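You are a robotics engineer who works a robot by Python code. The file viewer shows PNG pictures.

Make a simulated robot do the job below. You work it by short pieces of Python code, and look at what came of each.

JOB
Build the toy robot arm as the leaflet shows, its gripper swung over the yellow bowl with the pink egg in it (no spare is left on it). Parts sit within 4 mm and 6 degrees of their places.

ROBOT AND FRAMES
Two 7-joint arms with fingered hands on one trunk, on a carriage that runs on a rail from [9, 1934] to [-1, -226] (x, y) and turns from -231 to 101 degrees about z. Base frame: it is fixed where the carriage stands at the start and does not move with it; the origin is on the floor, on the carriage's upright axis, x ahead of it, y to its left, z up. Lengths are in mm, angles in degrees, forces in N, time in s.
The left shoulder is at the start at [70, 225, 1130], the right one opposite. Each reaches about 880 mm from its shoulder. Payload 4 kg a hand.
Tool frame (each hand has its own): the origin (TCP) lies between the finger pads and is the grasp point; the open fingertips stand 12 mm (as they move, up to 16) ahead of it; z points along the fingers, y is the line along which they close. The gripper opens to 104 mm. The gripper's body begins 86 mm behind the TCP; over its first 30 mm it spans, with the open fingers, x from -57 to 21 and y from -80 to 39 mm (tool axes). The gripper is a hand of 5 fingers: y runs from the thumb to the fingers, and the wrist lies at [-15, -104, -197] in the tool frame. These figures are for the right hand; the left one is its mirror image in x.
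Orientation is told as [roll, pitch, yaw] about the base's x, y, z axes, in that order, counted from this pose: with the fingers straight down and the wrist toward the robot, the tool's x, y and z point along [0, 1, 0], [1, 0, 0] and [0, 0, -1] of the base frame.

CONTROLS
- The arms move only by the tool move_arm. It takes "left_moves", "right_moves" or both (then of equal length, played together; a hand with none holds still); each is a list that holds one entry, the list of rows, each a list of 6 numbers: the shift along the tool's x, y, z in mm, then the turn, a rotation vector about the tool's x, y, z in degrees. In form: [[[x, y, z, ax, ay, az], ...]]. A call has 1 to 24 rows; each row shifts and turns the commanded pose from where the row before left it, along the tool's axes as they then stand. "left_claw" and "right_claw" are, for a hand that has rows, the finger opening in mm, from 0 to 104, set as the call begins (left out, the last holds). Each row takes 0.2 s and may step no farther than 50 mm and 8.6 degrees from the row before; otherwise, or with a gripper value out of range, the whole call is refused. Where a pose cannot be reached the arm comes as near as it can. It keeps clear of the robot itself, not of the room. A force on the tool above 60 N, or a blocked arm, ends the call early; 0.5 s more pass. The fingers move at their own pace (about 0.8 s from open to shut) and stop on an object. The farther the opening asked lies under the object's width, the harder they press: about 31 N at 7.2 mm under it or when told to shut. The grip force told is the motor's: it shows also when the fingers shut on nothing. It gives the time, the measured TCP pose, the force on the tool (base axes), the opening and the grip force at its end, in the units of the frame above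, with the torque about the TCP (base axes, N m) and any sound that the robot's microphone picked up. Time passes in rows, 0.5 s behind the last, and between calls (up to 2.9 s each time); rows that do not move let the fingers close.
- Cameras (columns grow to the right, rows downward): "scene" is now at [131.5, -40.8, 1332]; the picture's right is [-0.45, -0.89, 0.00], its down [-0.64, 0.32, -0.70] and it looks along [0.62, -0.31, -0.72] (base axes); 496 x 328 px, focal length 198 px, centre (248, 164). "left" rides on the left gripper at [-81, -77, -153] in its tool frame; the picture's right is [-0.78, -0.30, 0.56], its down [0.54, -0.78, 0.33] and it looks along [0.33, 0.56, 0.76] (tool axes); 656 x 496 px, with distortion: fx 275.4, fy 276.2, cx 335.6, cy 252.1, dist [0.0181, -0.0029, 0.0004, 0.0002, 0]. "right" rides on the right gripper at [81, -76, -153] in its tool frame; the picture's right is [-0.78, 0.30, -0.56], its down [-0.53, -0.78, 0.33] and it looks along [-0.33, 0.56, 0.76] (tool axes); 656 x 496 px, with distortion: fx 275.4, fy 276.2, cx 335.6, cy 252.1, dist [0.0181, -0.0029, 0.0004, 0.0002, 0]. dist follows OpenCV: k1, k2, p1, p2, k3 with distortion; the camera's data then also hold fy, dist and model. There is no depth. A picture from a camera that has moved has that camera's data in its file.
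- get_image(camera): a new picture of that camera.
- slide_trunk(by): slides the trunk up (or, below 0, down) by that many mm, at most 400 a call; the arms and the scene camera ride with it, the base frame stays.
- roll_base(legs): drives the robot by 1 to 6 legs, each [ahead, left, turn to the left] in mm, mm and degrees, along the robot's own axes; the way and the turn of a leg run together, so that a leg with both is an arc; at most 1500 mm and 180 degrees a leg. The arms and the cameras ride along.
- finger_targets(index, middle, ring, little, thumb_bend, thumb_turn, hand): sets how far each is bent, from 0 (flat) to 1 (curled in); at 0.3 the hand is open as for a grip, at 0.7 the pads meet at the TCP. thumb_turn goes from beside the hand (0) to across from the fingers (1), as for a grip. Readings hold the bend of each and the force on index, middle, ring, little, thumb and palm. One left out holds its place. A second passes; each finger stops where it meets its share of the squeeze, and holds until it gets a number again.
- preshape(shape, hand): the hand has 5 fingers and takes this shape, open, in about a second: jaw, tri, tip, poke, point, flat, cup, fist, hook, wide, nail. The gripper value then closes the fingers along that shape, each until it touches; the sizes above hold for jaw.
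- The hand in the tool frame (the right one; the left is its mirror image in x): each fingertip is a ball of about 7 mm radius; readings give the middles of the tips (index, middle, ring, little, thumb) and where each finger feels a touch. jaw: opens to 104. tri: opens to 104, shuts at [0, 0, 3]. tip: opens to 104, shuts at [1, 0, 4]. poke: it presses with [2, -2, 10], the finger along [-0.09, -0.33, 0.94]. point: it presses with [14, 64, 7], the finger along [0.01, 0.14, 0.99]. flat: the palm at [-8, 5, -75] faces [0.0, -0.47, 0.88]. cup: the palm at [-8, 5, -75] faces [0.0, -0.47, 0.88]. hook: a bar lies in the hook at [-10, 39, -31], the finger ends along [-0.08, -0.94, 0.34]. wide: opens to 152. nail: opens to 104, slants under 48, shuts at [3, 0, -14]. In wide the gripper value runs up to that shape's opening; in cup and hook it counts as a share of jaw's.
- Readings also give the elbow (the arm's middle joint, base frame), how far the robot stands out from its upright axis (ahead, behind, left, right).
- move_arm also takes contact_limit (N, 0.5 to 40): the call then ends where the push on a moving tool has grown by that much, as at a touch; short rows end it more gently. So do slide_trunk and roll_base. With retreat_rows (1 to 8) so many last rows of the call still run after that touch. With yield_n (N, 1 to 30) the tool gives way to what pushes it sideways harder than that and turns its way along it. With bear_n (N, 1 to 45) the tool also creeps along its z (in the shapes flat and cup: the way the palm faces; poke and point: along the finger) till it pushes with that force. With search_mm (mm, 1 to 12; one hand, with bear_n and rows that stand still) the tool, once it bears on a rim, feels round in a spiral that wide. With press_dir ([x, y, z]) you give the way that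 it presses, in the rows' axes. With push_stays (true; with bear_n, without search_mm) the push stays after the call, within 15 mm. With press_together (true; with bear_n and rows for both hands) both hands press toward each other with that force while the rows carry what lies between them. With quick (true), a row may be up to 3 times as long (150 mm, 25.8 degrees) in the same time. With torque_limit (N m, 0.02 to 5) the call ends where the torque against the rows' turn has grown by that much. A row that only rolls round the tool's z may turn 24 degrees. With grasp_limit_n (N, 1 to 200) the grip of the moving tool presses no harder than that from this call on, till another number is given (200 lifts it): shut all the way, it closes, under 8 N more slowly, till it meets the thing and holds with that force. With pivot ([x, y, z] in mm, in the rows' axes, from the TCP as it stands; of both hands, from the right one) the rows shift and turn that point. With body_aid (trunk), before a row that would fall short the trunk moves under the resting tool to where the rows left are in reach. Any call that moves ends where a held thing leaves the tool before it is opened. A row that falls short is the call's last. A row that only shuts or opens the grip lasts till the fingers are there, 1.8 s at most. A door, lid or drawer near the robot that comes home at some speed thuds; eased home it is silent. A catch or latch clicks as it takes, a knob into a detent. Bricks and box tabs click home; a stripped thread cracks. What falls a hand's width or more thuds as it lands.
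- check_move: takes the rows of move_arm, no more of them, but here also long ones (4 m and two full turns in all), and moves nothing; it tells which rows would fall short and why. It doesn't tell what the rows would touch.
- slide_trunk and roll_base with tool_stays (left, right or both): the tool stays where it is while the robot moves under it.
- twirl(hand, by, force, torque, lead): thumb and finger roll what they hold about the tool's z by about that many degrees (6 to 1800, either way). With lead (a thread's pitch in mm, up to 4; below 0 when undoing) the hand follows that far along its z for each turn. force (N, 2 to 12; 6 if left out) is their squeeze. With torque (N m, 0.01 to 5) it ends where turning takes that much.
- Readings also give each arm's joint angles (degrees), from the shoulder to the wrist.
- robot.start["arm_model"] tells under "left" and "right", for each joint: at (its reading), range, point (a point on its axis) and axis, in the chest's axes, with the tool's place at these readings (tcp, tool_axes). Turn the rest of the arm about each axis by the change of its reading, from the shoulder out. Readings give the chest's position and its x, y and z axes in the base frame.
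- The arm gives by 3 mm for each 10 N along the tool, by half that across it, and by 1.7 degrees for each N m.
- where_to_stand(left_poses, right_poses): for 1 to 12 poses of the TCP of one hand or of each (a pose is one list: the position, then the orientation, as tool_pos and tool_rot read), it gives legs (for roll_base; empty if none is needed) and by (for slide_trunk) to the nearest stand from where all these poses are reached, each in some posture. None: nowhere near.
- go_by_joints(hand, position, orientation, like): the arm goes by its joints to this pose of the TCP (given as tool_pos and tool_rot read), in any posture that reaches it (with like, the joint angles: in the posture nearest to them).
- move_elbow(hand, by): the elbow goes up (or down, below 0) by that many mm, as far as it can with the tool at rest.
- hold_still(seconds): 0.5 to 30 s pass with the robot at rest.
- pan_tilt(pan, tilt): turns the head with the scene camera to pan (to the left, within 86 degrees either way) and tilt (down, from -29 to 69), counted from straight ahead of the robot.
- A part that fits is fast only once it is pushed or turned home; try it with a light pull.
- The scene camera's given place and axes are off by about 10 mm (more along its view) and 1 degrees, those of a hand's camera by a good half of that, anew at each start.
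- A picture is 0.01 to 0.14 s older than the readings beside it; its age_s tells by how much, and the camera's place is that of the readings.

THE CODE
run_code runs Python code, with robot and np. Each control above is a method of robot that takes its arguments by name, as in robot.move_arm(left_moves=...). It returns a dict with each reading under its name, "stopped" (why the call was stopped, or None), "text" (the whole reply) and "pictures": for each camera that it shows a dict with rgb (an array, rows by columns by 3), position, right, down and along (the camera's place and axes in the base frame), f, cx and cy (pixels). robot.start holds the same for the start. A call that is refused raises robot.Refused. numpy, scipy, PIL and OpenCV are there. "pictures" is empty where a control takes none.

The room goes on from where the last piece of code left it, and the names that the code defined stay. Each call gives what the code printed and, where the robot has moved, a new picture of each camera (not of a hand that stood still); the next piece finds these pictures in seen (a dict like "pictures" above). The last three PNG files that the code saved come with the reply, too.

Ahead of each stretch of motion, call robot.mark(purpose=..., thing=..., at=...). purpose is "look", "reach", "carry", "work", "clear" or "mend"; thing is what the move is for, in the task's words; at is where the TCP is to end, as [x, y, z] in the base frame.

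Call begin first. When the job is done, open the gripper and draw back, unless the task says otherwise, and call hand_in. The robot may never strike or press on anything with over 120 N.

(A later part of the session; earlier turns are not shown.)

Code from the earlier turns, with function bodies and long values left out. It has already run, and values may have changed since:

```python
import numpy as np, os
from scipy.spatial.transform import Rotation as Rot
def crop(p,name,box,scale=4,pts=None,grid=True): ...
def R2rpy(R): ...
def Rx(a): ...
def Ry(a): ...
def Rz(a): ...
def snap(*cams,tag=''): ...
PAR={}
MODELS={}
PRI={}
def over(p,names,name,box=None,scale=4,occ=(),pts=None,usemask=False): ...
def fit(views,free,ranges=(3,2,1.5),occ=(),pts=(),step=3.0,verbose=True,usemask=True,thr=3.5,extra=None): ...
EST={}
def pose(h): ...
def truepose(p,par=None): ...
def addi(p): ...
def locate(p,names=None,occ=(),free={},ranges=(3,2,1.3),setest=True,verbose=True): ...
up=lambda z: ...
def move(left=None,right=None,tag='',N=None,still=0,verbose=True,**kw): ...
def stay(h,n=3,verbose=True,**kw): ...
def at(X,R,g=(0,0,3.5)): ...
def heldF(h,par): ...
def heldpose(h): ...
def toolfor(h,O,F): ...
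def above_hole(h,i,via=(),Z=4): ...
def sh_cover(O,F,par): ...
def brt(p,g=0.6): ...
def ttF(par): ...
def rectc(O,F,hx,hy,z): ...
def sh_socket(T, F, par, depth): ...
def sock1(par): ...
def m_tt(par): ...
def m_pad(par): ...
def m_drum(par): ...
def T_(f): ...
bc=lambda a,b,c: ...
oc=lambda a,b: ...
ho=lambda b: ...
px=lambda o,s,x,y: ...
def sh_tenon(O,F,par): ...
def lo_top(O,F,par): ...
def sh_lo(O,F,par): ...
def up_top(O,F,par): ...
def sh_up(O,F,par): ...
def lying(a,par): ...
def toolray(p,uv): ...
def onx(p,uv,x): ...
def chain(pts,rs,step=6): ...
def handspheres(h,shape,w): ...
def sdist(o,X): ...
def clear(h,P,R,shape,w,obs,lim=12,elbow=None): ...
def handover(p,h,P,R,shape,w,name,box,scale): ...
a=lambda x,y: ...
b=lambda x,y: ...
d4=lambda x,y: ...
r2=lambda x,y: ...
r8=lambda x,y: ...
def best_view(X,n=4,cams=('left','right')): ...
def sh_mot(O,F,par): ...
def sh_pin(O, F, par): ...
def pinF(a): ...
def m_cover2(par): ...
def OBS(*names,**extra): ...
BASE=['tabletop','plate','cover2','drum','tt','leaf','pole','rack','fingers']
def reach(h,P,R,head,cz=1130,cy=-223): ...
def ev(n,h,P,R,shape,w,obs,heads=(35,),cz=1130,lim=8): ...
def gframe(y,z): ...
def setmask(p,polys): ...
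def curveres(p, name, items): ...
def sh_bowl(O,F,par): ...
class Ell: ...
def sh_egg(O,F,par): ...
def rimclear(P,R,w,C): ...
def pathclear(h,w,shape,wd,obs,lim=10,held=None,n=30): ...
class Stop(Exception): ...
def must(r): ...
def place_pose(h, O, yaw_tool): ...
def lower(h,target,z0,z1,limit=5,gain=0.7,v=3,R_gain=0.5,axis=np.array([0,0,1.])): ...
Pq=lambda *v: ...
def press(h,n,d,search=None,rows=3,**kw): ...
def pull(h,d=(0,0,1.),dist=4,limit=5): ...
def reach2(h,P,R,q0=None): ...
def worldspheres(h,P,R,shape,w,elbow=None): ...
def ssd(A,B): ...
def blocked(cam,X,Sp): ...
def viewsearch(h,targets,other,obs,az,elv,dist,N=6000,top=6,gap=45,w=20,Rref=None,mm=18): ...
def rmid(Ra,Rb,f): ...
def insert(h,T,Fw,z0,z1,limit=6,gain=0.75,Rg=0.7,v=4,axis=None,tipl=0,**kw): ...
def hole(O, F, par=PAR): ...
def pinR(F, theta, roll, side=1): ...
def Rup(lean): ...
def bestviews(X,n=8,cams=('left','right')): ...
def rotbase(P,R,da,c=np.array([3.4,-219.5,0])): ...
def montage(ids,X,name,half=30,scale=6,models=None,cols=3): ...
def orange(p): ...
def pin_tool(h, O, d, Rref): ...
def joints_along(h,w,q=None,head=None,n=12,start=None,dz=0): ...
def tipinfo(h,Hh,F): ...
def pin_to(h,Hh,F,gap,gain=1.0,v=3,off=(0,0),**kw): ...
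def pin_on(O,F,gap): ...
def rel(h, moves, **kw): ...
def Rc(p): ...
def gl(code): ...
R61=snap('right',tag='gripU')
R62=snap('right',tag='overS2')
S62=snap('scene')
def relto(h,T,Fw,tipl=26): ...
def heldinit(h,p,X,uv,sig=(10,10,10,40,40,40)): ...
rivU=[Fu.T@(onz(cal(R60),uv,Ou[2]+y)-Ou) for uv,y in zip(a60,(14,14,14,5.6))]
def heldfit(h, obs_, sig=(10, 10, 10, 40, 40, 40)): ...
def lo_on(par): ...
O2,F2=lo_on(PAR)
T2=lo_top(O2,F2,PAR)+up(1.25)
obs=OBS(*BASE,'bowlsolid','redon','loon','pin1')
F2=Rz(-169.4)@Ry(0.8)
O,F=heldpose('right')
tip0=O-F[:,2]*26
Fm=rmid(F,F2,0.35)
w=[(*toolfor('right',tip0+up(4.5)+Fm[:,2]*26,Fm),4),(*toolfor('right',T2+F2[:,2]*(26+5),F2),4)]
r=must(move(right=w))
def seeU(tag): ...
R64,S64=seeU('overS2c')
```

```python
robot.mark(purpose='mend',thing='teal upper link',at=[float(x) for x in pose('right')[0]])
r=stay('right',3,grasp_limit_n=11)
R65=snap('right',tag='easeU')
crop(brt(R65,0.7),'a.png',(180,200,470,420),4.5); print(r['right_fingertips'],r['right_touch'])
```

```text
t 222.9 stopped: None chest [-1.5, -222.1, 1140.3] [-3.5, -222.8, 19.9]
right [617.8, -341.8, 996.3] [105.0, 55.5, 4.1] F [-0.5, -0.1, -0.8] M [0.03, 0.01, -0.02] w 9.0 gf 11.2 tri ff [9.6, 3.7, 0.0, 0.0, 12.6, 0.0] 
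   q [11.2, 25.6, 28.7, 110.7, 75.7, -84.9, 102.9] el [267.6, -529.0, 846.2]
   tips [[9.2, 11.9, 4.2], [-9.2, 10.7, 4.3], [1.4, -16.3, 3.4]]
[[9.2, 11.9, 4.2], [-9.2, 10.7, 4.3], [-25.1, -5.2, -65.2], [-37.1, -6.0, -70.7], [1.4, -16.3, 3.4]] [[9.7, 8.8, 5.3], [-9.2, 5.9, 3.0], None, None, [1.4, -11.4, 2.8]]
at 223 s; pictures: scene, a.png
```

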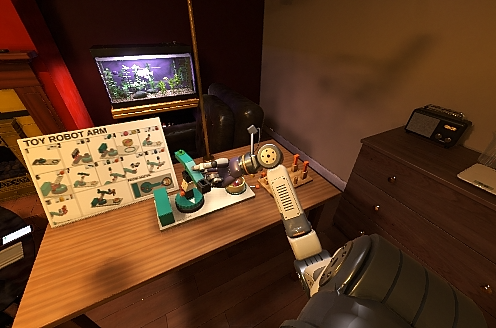

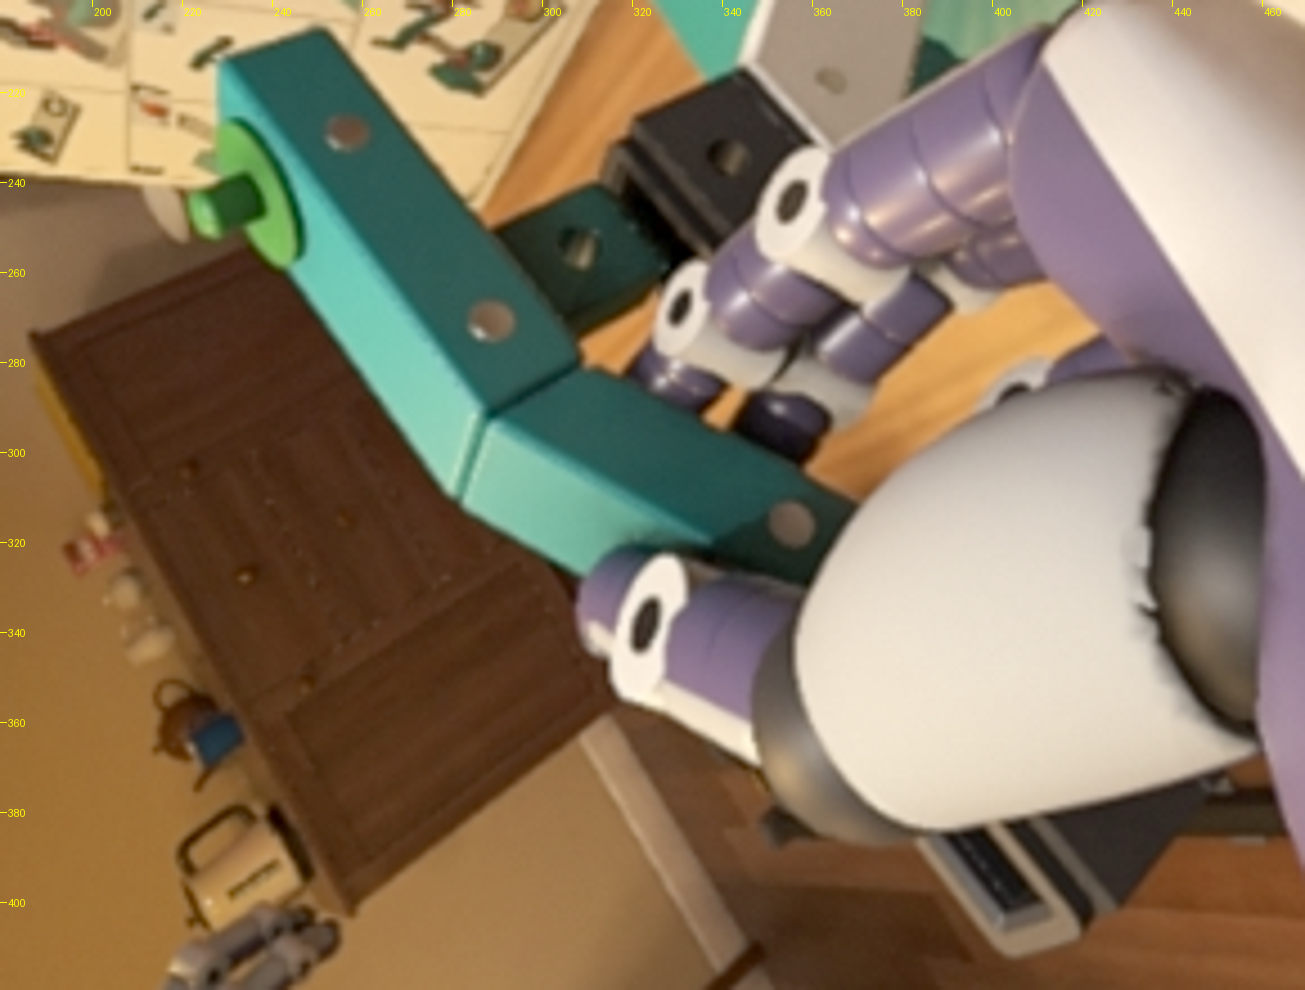

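```python
PAR['held_right']=np.array([-1.82,-2.8,-0.38,0.7,-5.28,9.88])
mU=[[(305,335),(311,322),(326,319),(333,325),(358,328),(370,308),(356,303),(318,286),(324,270),(330,257),(345,236),(372,225),(410,195),(656,190),(656,496),(530,496),(458,364),(390,384),(370,384),(343,364),(312,350)]]
setmask(R65,mU)
locate(R65,['plate','leaf','cover2','drum','tt','loon','redon'],occ=['held_right'])
o_=(180,200)
X65=list(rivU)+[np.array(v,float) for v in ([-35.85,0,29.8],[114.9,13.7,-8.2],[-51.1,13.2,0],[114.1,-12.2,-4.2])]
a65=[px(o_,4.5,*v) for v in ((347,132),(491,321),(792,524),(579,247),(200,214),(1120,908),(325,25),(1008,960))]
heldfit('right',[(R65,X65,a65,0.8)]); relto('right',T2,F2)
PRI['held_right']=(PAR['held_right'].copy(),np.array([1,1,1,2,2,2.]))
fit([(R65,['held_right'])],{'held_right':None},ranges=(2.5,1.8,1.3,1.2))
relto('right',T2,F2)
S65=snap('scene'); S65['other']={'right':pose('right')}; addi(S65); fit([(S65,['plate','leaf','cover2','drum','tt','bowlon'])],{'i_%d'%S65['id']:None},occ=['held_right'],verbose=False)
over(brt(R65,0.7),['held_right','loon'],'a.png',(210,170,450,420),5,usemask=True,occ=['held_right'])
over(S65,['held_right','loon','cover2','tt'],'b.png',(165,145,225,205),14,occ=['held_right'])
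```

```text
rms [(95, 582, 0.3)]
  i_95 [ 0.23  0.26 -0.17  0.07  0.09  0.11] +- [0.14 0.16 0.15 0.03 0.02 0.02]
  tool [ 616.8  -343.81  995.79] [104.65  55.6    3.82] | minus est [ 0.21 -0.6   0.13] | minus reading [-1.   -2.01 -0.51]
[-0.47 -2.92 -1.13  3.76 -5.79  9.75] [-0.2  0.4  0.  -0.1 -0.3 -0.1  0.3 -0.5 -0.4  0.1  1.6  0.2  0.5  0.2 -1.8 -0.3]
root [-1.22 -0.41 29.33] tip [-1.39 -1.36  3.35] rot [-2.07  0.39  1.6 ]
rms [(95, 243, 0.4)]
  held_right [-0.3  -2.8  -1.02  2.98 -6.09  9.19] +- [0.09 0.08 0.14 0.23 0.15 0.1 ]
root [-1.46 -0.34 29.51] tip [-1.76 -0.85  3.52] rot [-1.12  0.67  1.42]
at 223 s; pictures: a.png, b.png
```

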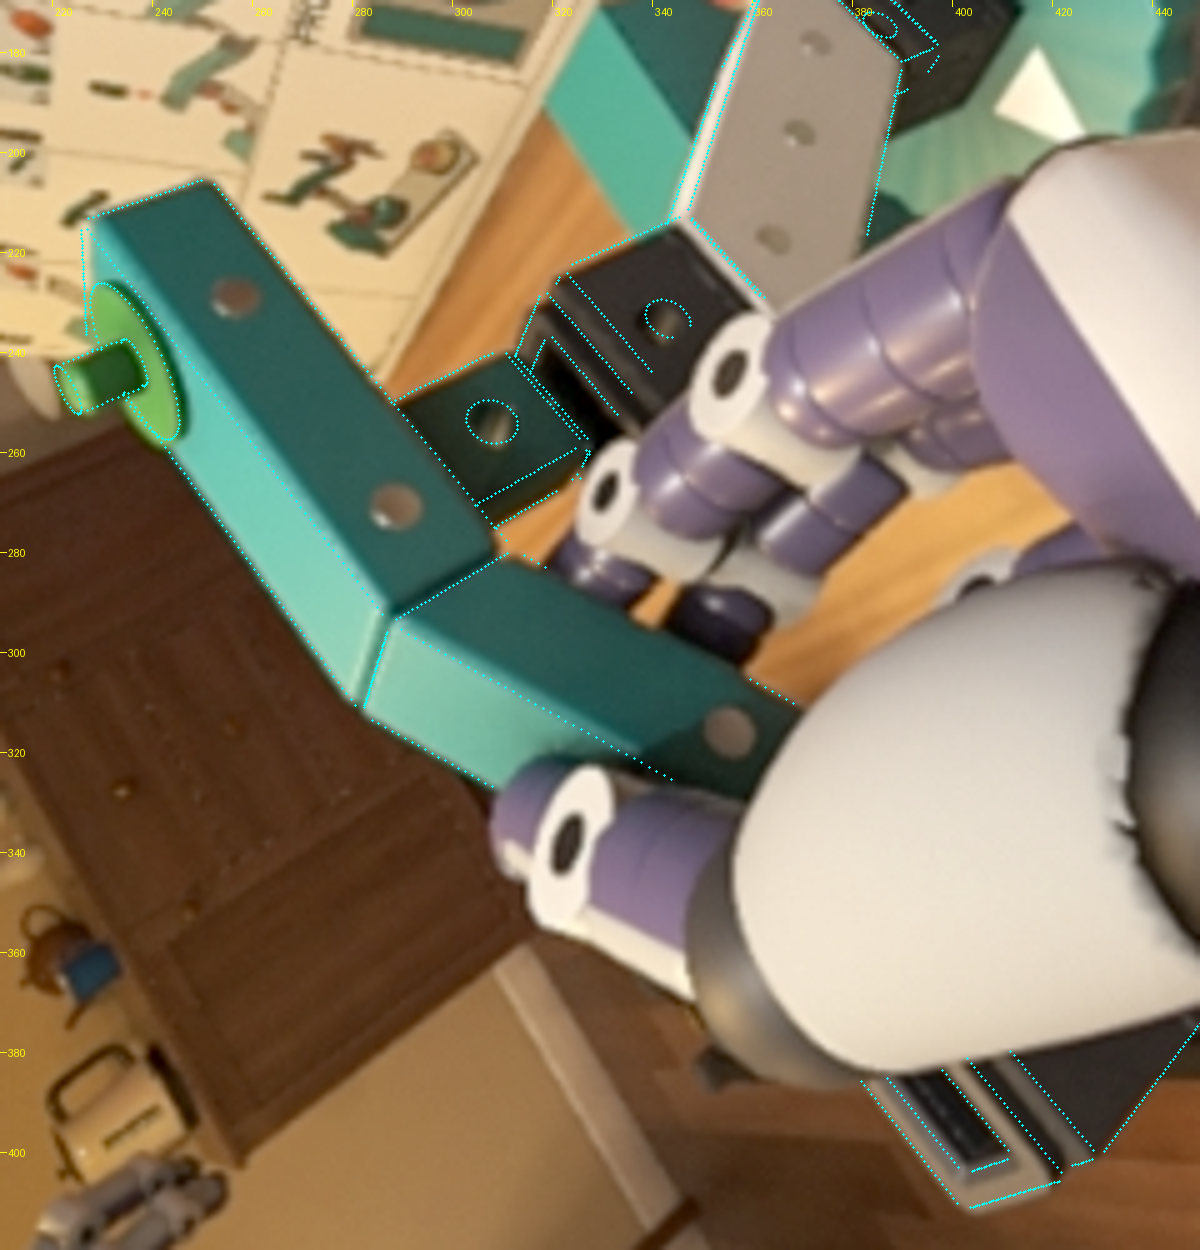

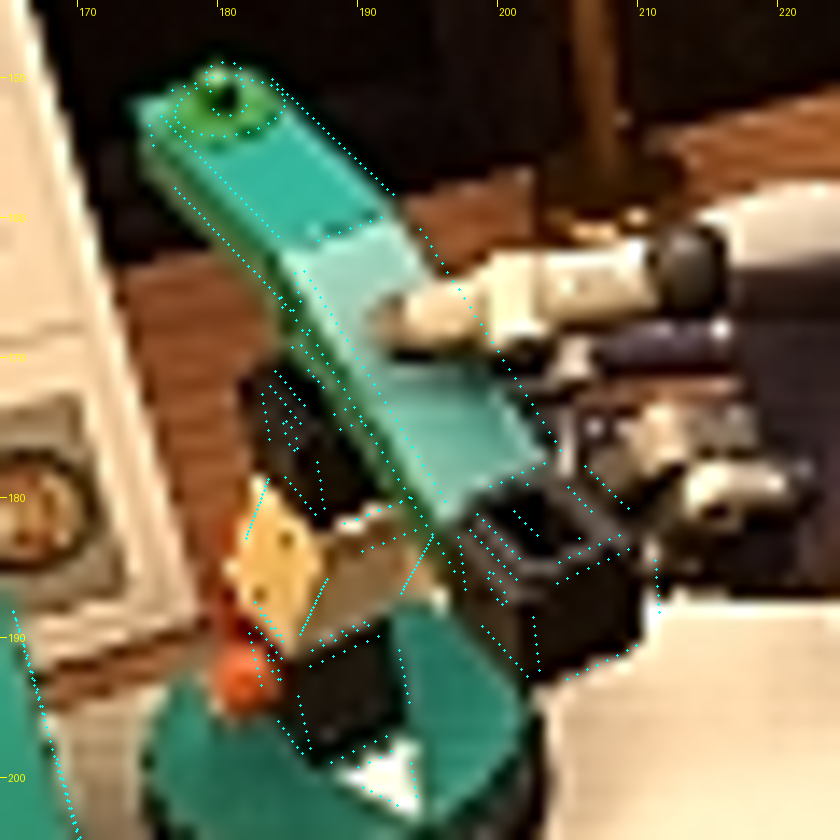

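```python
T2=T2+F2[:,0]*0.6
robot.mark(purpose='carry',thing='teal upper link',at=[float(x) for x in toolfor('right',T2,F2)[0]])
O,F=heldpose('right'); Fm=rmid(F,F2,0.6); tip0=O-F[:,2]*26; lat=tip0-T2; lat[2]=0
Tt=T2+0.2*lat+Fm[:,2]*26
r=move(right=[(*toolfor('right',Tt+up(3),Fm),2,0),(*toolfor('right',Tt+up(-7),Fm),1.7,0),(*toolfor('right',Tt+up(-22),Fm),3)],contact_limit=3)
R66=snap('right',tag='inS2'); R66['mask']=R65['mask']
locate(R66,['plate','leaf','cover2','drum','tt','loon','redon'],occ=['held_right'])
relto('right',T2,F2)
over(brt(R66,0.7),['held_right','loon'],'a.png',(190,170,450,420),4.5,usemask=True,occ=['held_right']); print(r['right_fingertips'])
```

```text
>> ["stopped in row 13 (right hand): the force on the tool changed by as much as was asked; the commanded pose now lies on the row's line, as far along as the tool got"]
  (off target by [-0.4  -0.08  6.79] 0.5 )
t 225.9 stopped: stopped in row 13 (right hand): the force on the tool changed by as much as was asked; the commanded pose now lies on the row's line, as far along as the tool got chest [-1.7, -222.0, 1140.3] [-3.5, -222.8, 19.9]
right [614.6, -344.0, 977.4] [103.9, 55.6, 2.6] F [0.3, 0.3, 1.6] M [-0.01, -0.02, 0.05] w 10.4 gf 10.4 tri ff [7.9, 3.6, 0.1, 0.0, 11.6, 0.1] 
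   q [9.0, 24.3, 28.7, 110.9, 74.6, -83.4, 101.0] el [253.5, -525.5, 840.9]
rms [(97, 615, 0.33)]
  i_97 [ 1.06  0.68 -0.16  0.1  -0.02 -0.01] +- [0.11 0.14 0.14 0.03 0.02 0.02]
  tool [ 614.26 -343.52  977.42] [103.74  55.56   2.36] | minus est [-0.34  0.48  0.02] | minus reading [-0.34  0.48  0.02]
root [ 0.57 -0.61 11.11] tip [  0.28  -0.88 -14.89] rot [-0.59  0.64  0.73]
[[8.0, 12.3, 4.2], [-9.2, 10.7, 4.3], [-25.1, -5.2, -65.2], [-37.1, -6.0, -70.7], [0.5, -16.7, 3.1]]
at 226 s; pictures: scene, right, a.png
```

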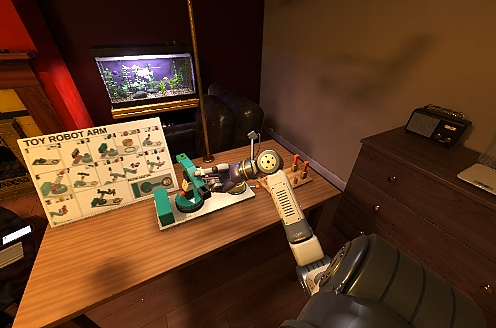

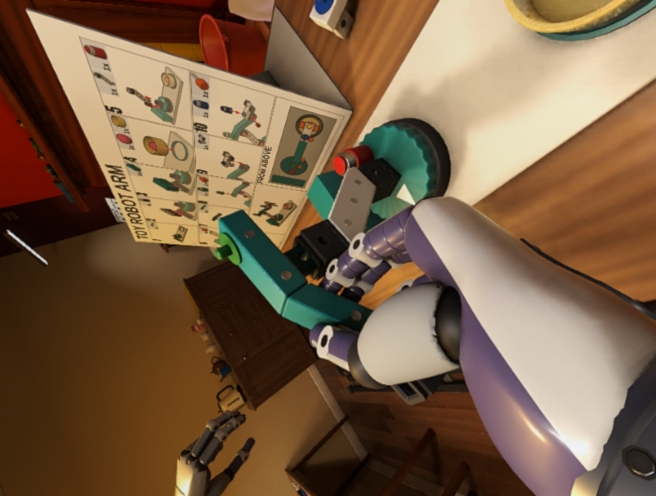

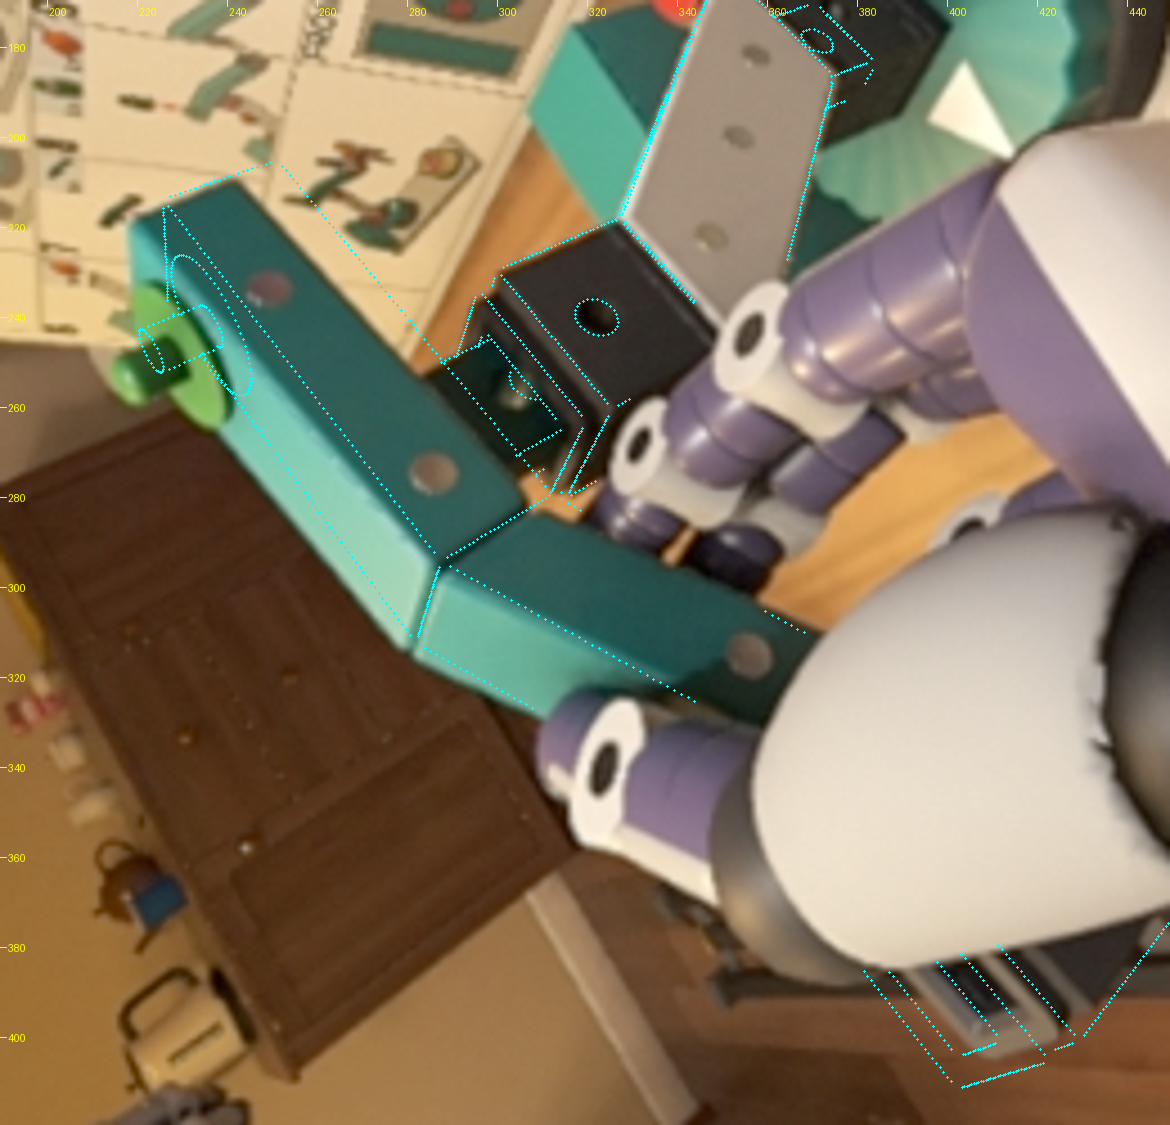

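```python
Fb=F2@Ry(-4)
w=[(*toolfor('right',T2+up(13.5),Fb),2,0),(*toolfor('right',T2+up(-2),Fb),2)]
r=move(right=w,contact_limit=4.5)
R67=snap('right',tag='inS2b'); R67['mask']=R65['mask']
locate(R67,['plate','leaf','cover2','drum','tt','loon','redon'],occ=['held_right'])
relto('right',T2,F2)
PAR['upT']=np.array([0.,0,0,0]); PRI['upT']=(np.array([0.,0.5,0,0]),np.array([1.5,1.5,1,1.5]))
def up_on(par):
    O,F=lo_on(par); a=par['upT']; D=F@Rz(a[3])@Ry(a[1])@Rx(a[2]); piv=lo_top(O,F,par)-F[:,2]*13; return piv+D@np.array([0,0,13+1.25+a[0]]),D
MODELS['upon']=lambda par:sh_up(*up_on(par),par)
over(brt(R67,0.7),['upon','loon'],'a.png',(190,170,450,420),4.5,usemask=True); print(r['right_fingertips'])
```

```text
>> ["stopped in row 10 (right hand): the force on the tool changed by as much as was asked; the commanded pose now lies on the row's line, as far along as the tool got"]
  (off target by [0.64 0.14 8.69] 0.7 )
t 228.4 stopped: stopped in row 10 (right hand): the force on the tool changed by as much as was asked; the commanded pose now lies on the row's line, as far along as the tool got chest [-2.2, -221.9, 1140.3] [-3.5, -222.7, 19.9]
right [615.3, -343.4, 976.6] [101.8, 59.5, 0.3] F [-0.9, -0.2, 1.7] M [0.05, -0.01, 0.07] w 9.1 gf 11.2 tri ff [7.1, 3.4, 0.1, 0.0, 12.3, 0.1] 
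   q [9.9, 26.0, 27.6, 111.0, 73.6, -85.5, 105.9] el [258.0, -532.8, 850.2]
rms [(98, 599, 0.29)]
  i_98 [-0.16  1.09 -0.49  0.04 -0.01  0.05] +- [0.11 0.13 0.14 0.03 0.02 0.02]
  tool [ 614.91 -343.22  976.88] [101.61  59.52  -0.09] | minus est [-0.39  0.18  0.28] | minus reading [-0.39  0.18  0.28]
root [-0.38 -0.32  7.4 ] tip [  1.18  -0.38 -18.55] rot [-0.12 -3.45  0.07]
[[10.2, 11.1, 4.5], [-9.2, 10.7, 4.3], [-25.1, -5.2, -65.2], [-37.1, -6.0, -70.7], [-0.2, -17.5, 4.3]]
at 228 s; pictures: scene, right, a.png
```

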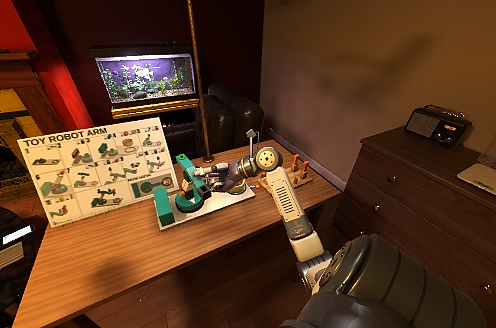

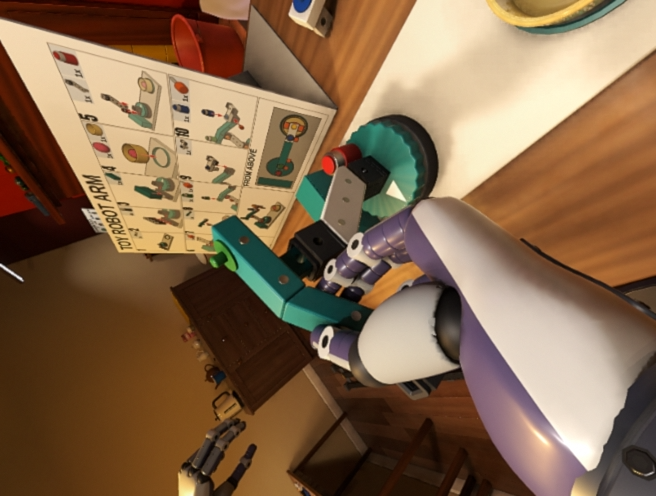

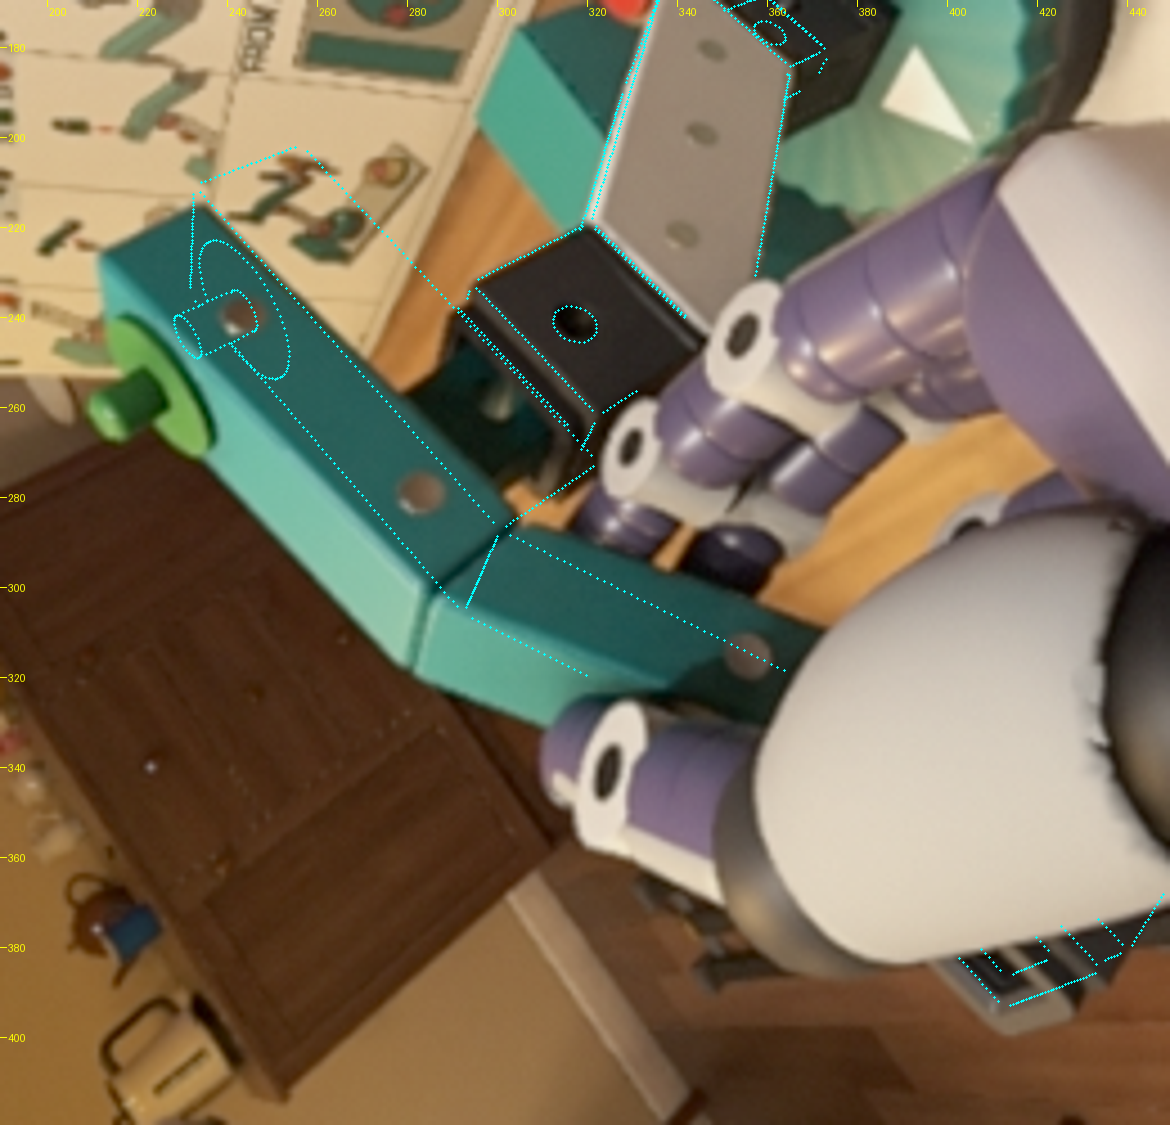

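```python
free_held=PAR['held_right'].copy()
def fitU(p,o_,sc,uvs,X=None,show_=True,name='a.png'):
    X=X or (list(rivU[:3])+[np.array(v,float) for v in ([-35.85,0,29.8],[-51.1,13.2,0],[114.1,-12.2,-4.2])])
    heldfit('right',[(p,X,[px(o_,sc,*v) for v in uvs],0.8)])
    PRI['held_right']=(PAR['held_right'].copy(),np.array([1,1,1,2,2,2.]))
    fit([(p,['held_right'])],{'held_right':None},ranges=(2.5,1.8,1.3,1.2),occ=['loon'])
    P,R=truepose(p); t,Rr=heldF('right',PAR); O=P+R@t; F=R@Rr
    print('root',F2.T@(O-T2),'tip',F2.T@(O-F[:,2]*26-T2),'rot',np.degrees(Rot.from_matrix(F2.T@F).as_rotvec()))
    over(brt(p,0.6),['held_right','loon'],name,(190,170,450,420),4.5,usemask=True,occ=['held_right','loon'])
fitU(R66,(190,170),4.5,((268,289),(433,473),(750,656),(122,380),(237,178),(990,1060)),name='b.png')
fitU(R67,(190,170),4.5,((239,318),(421,495),(750,657),(98,415),(203,200),(1005,1038)))
crop(brt(R67,0.4),'c.png',(270,220,340,290),14)
```

```text
[-0.35 -3.26 -2.57  3.4  -6.65  4.66] [-0.2  0.1 -0.1 -0.1  0.5 -0.5  0.2  0.9  0.1 -0.5 -0.4  0.2]
rms [(97, 217, 0.37)]
  held_right [ 0.04 -3.5  -2.31  3.41 -6.56  4.58] +- [0.09 0.07 0.18 0.23 0.16 0.1 ]
root [ 1.42  0.55 15.13] tip [ -0.91   0.8  -10.76] rot [0.6  5.14 0.81]
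[-0.71 -3.96 -2.18  3.35 -7.18  0.84] [ 0.4 -0.6 -0.2 -0.3  0.2 -0.   0.3  1.1 -0.4 -0.1 -0.2  0.1]
rms [(98, 223, 0.42)]
  held_right [-0.36 -4.   -1.69  2.17 -7.94  0.75] +- [0.09 0.07 0.18 0.23 0.16 0.1 ]
root [ 0.74 -0.36 14.15] tip [ -1.19   1.39 -11.72] rot [3.88 4.23 0.48]
at 228 s; pictures: b.png, a.png, c.png
```

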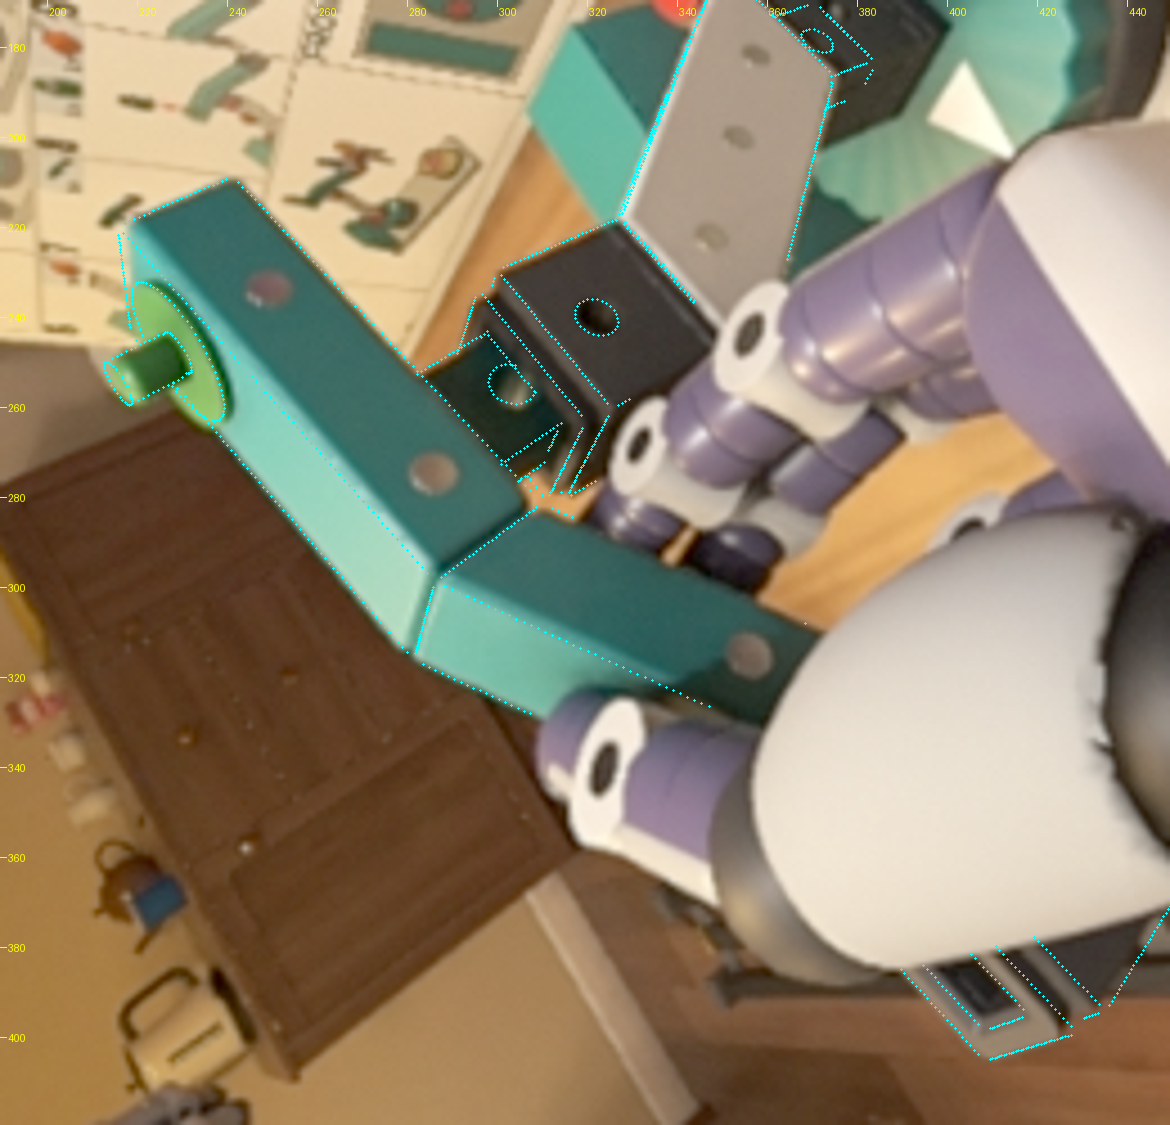

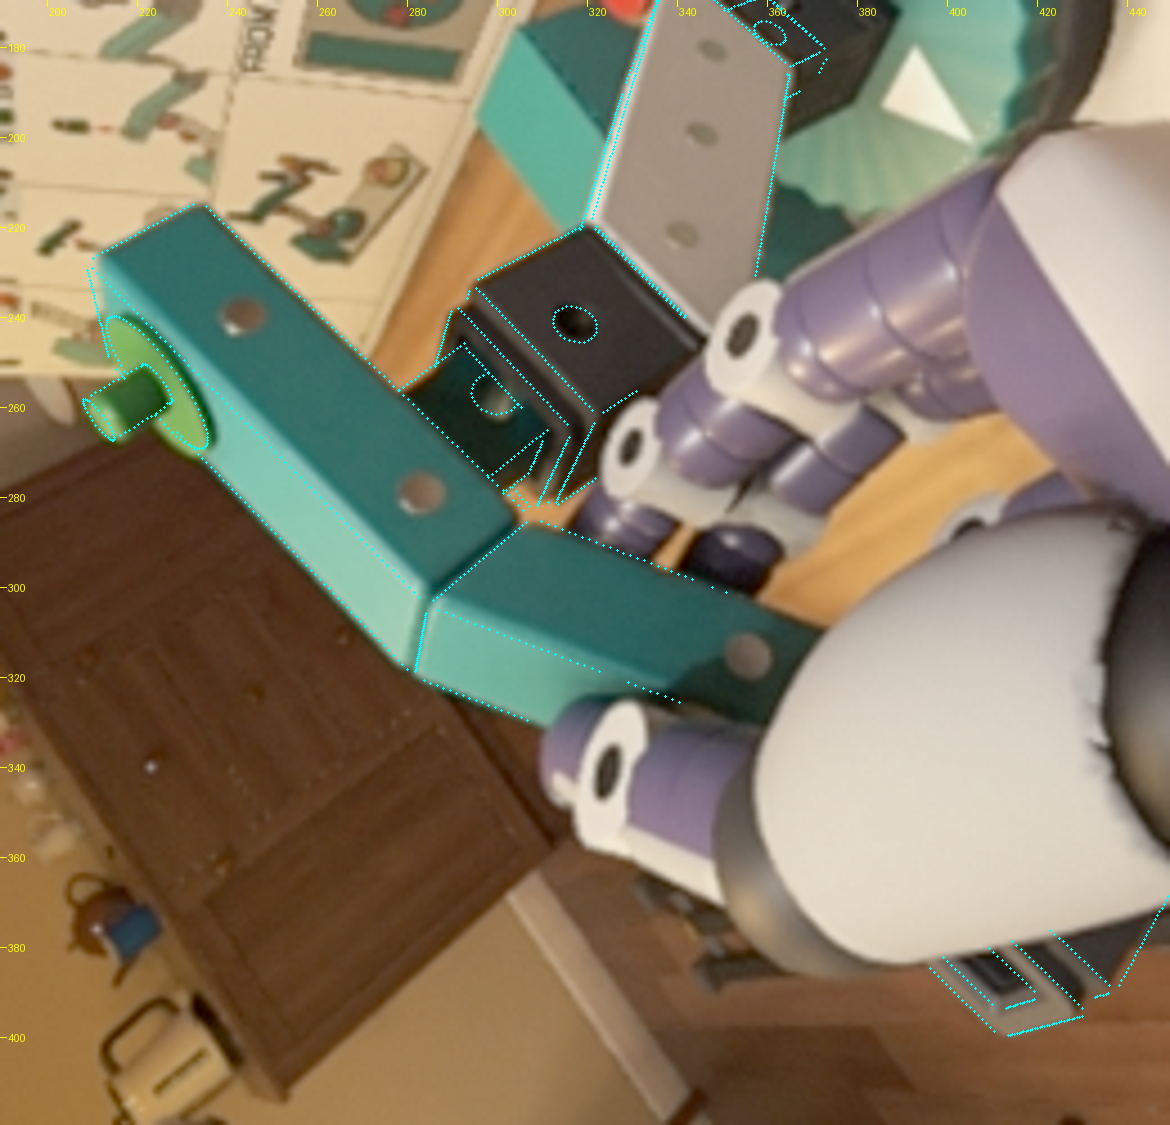

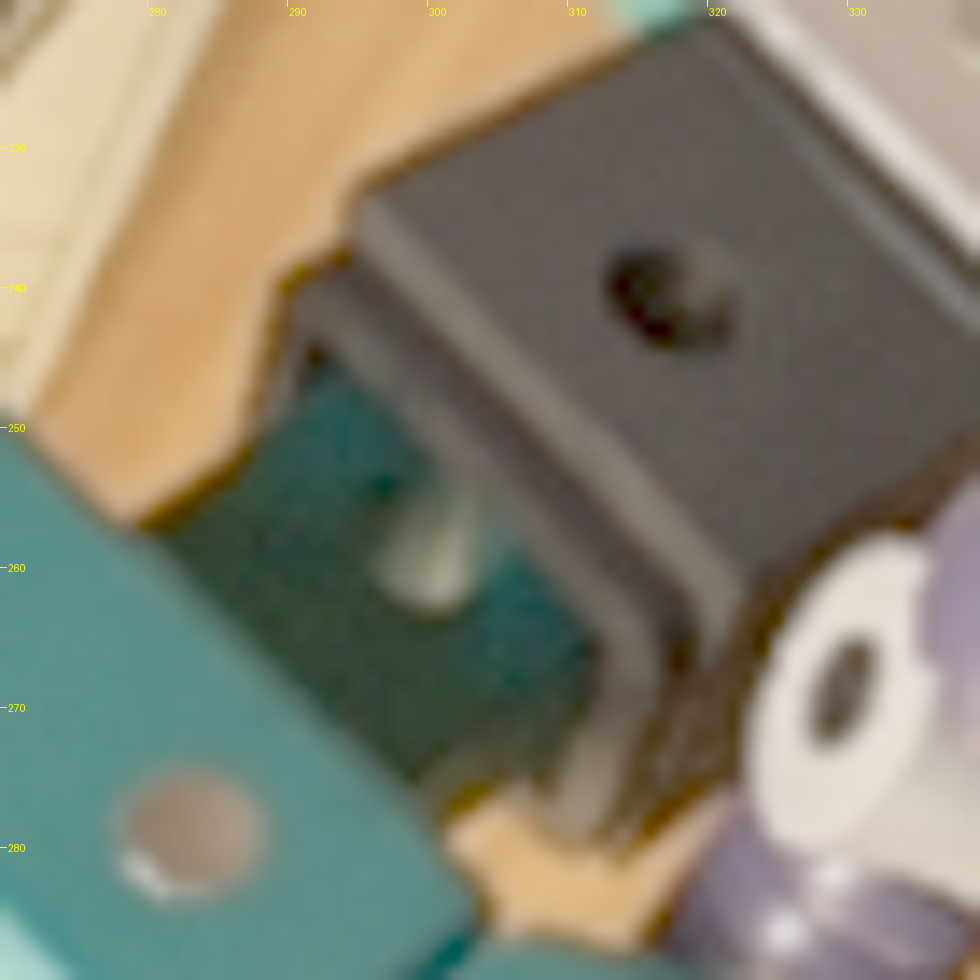

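```python
t,Rr=heldF('right',PAR); gU=Rr.T@(np.array([0,-2.5,3.5])-t); print('pinch in link',gU)
cur=PAR['held_right'].copy(); PAR['held_right']=free_held
Rtw=toolfor('right',T2,F2@Ry(-14))[1]; PAR['held_right']=cur
def tw(hgt,pitch=0): return at(T2+up(hgt)+F2@Ry(pitch)@gU,Rtw,(0,-2.5,3.5))
print(pose('right')[0],tw(14),R2rpy(Rtw))
w=[(tw(14,-1),Rtw,2,0),(tw(0),Rtw,2)]
pathclear('right',w,'tri',12,OBS(*BASE,'bowlsolid','redon','loon','pin1'),12)
r=move(right=w,contact_limit=5)
R68=snap('right',tag='inS2c'); R68['mask']=R65['mask']
locate(R68,['plate','leaf','cover2','drum','tt','loon','redon'],occ=['held_right'])
relto('right',T2,F2)
over(brt(R68,0.6),['upon','loon'],'a.png',(190,170,450,420),4.5,usemask=True); print(r['right_fingertips'])
```

```text
pinch in link [42.92  0.65 -2.48]
[ 614.91 -343.22  976.88] [ 614.98 -342.93  979.88] [95.59 69.76 -5.6 ]
path: [(7.9, ('index', 'loon'), 0)]
t 231.9 stopped: None chest [-1.9, -222.0, 1140.3] [-3.5, -222.8, 19.9]
right [614.5, -342.3, 966.0] [95.5, 69.8, -5.6] F [1.1, -0.1, 0.9] M [0.08, -0.12, 0.01] w 10.0 gf 10.6 tri ff [7.1, 5.5, 0.0, 0.0, 13.3, 0.0] 
   q [12.0, 29.4, 24.7, 109.3, 73.5, -91.1, 115.3] el [272.9, -548.5, 859.9]
rms [(99, 638, 0.33)]
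  i_99 [ 1.34  0.95 -0.75  0.09  0.07  0.11] +- [0.1  0.13 0.15 0.03 0.02 0.02]
  tool [ 614.83 -342.77  966.26] [95.07 69.83 -6.11] | minus est [ 0.04 -0.09  0.33] | minus reading [ 0.33 -0.47  0.26]
root [ 0.12 -0.77 -4.53] tip [  3.02   1.11 -30.3 ] rot [ 4.11 -6.43  0.76]
[[10.2, 11.1, 4.5], [-9.9, 12.8, 4.7], [-25.1, -5.2, -65.2], [-37.1, -6.0, -70.7], [-0.5, -16.2, 3.7]]
at 232 s; pictures: scene, right, a.png
```

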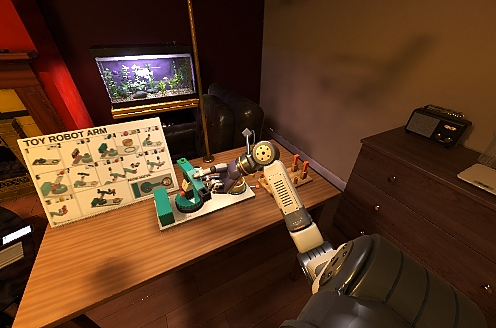

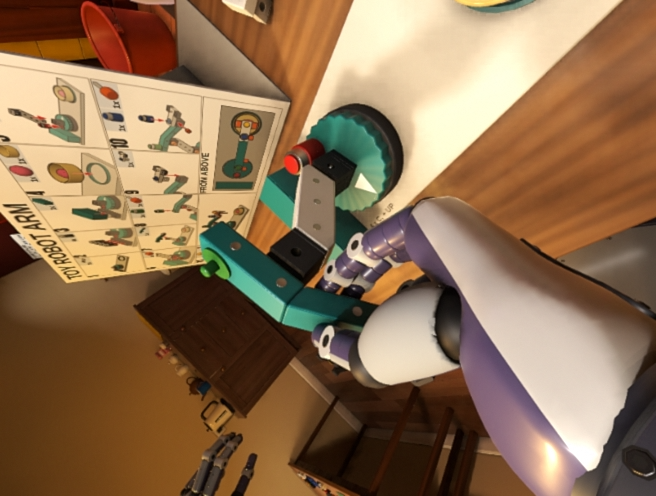

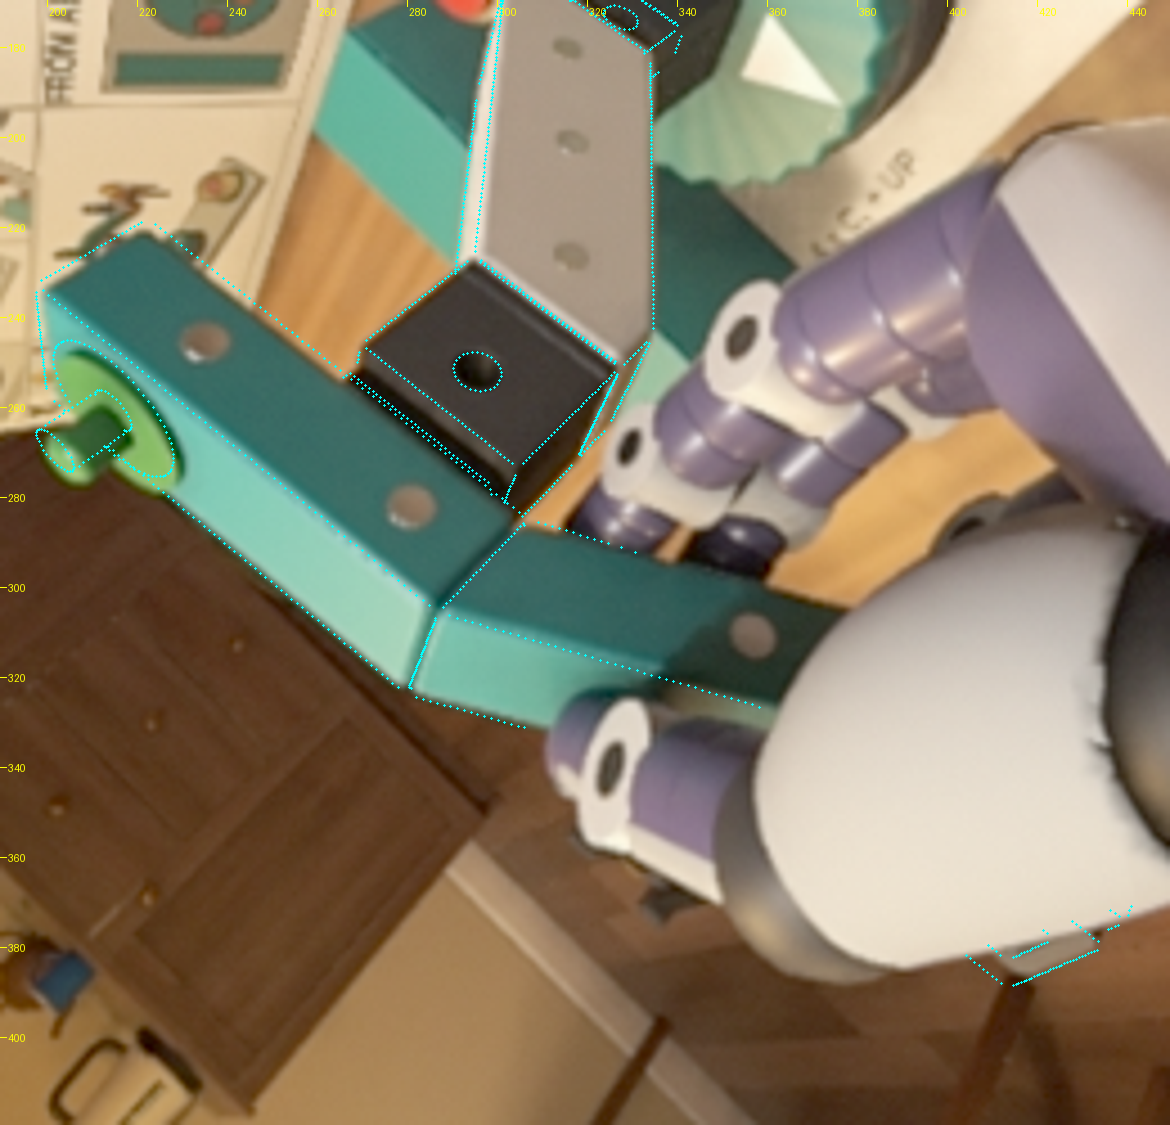

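```python
fit([(R68,['upon','loon'])],{'upT':None},ranges=(3,2,1.3))
over(brt(R68,0.45),['upon','loon'],'a.png',(250,215,340,300),11,usemask=True)
crop(brt(R68,0.45),'b.png',(250,215,340,300),11)
```

```text
rms [(99, 372, 0.42)]
  upT [-0.57  0.06  0.02  0.37] +- [0.07 0.07 0.2  0.17]
at 232 s; pictures: a.png, b.png
```

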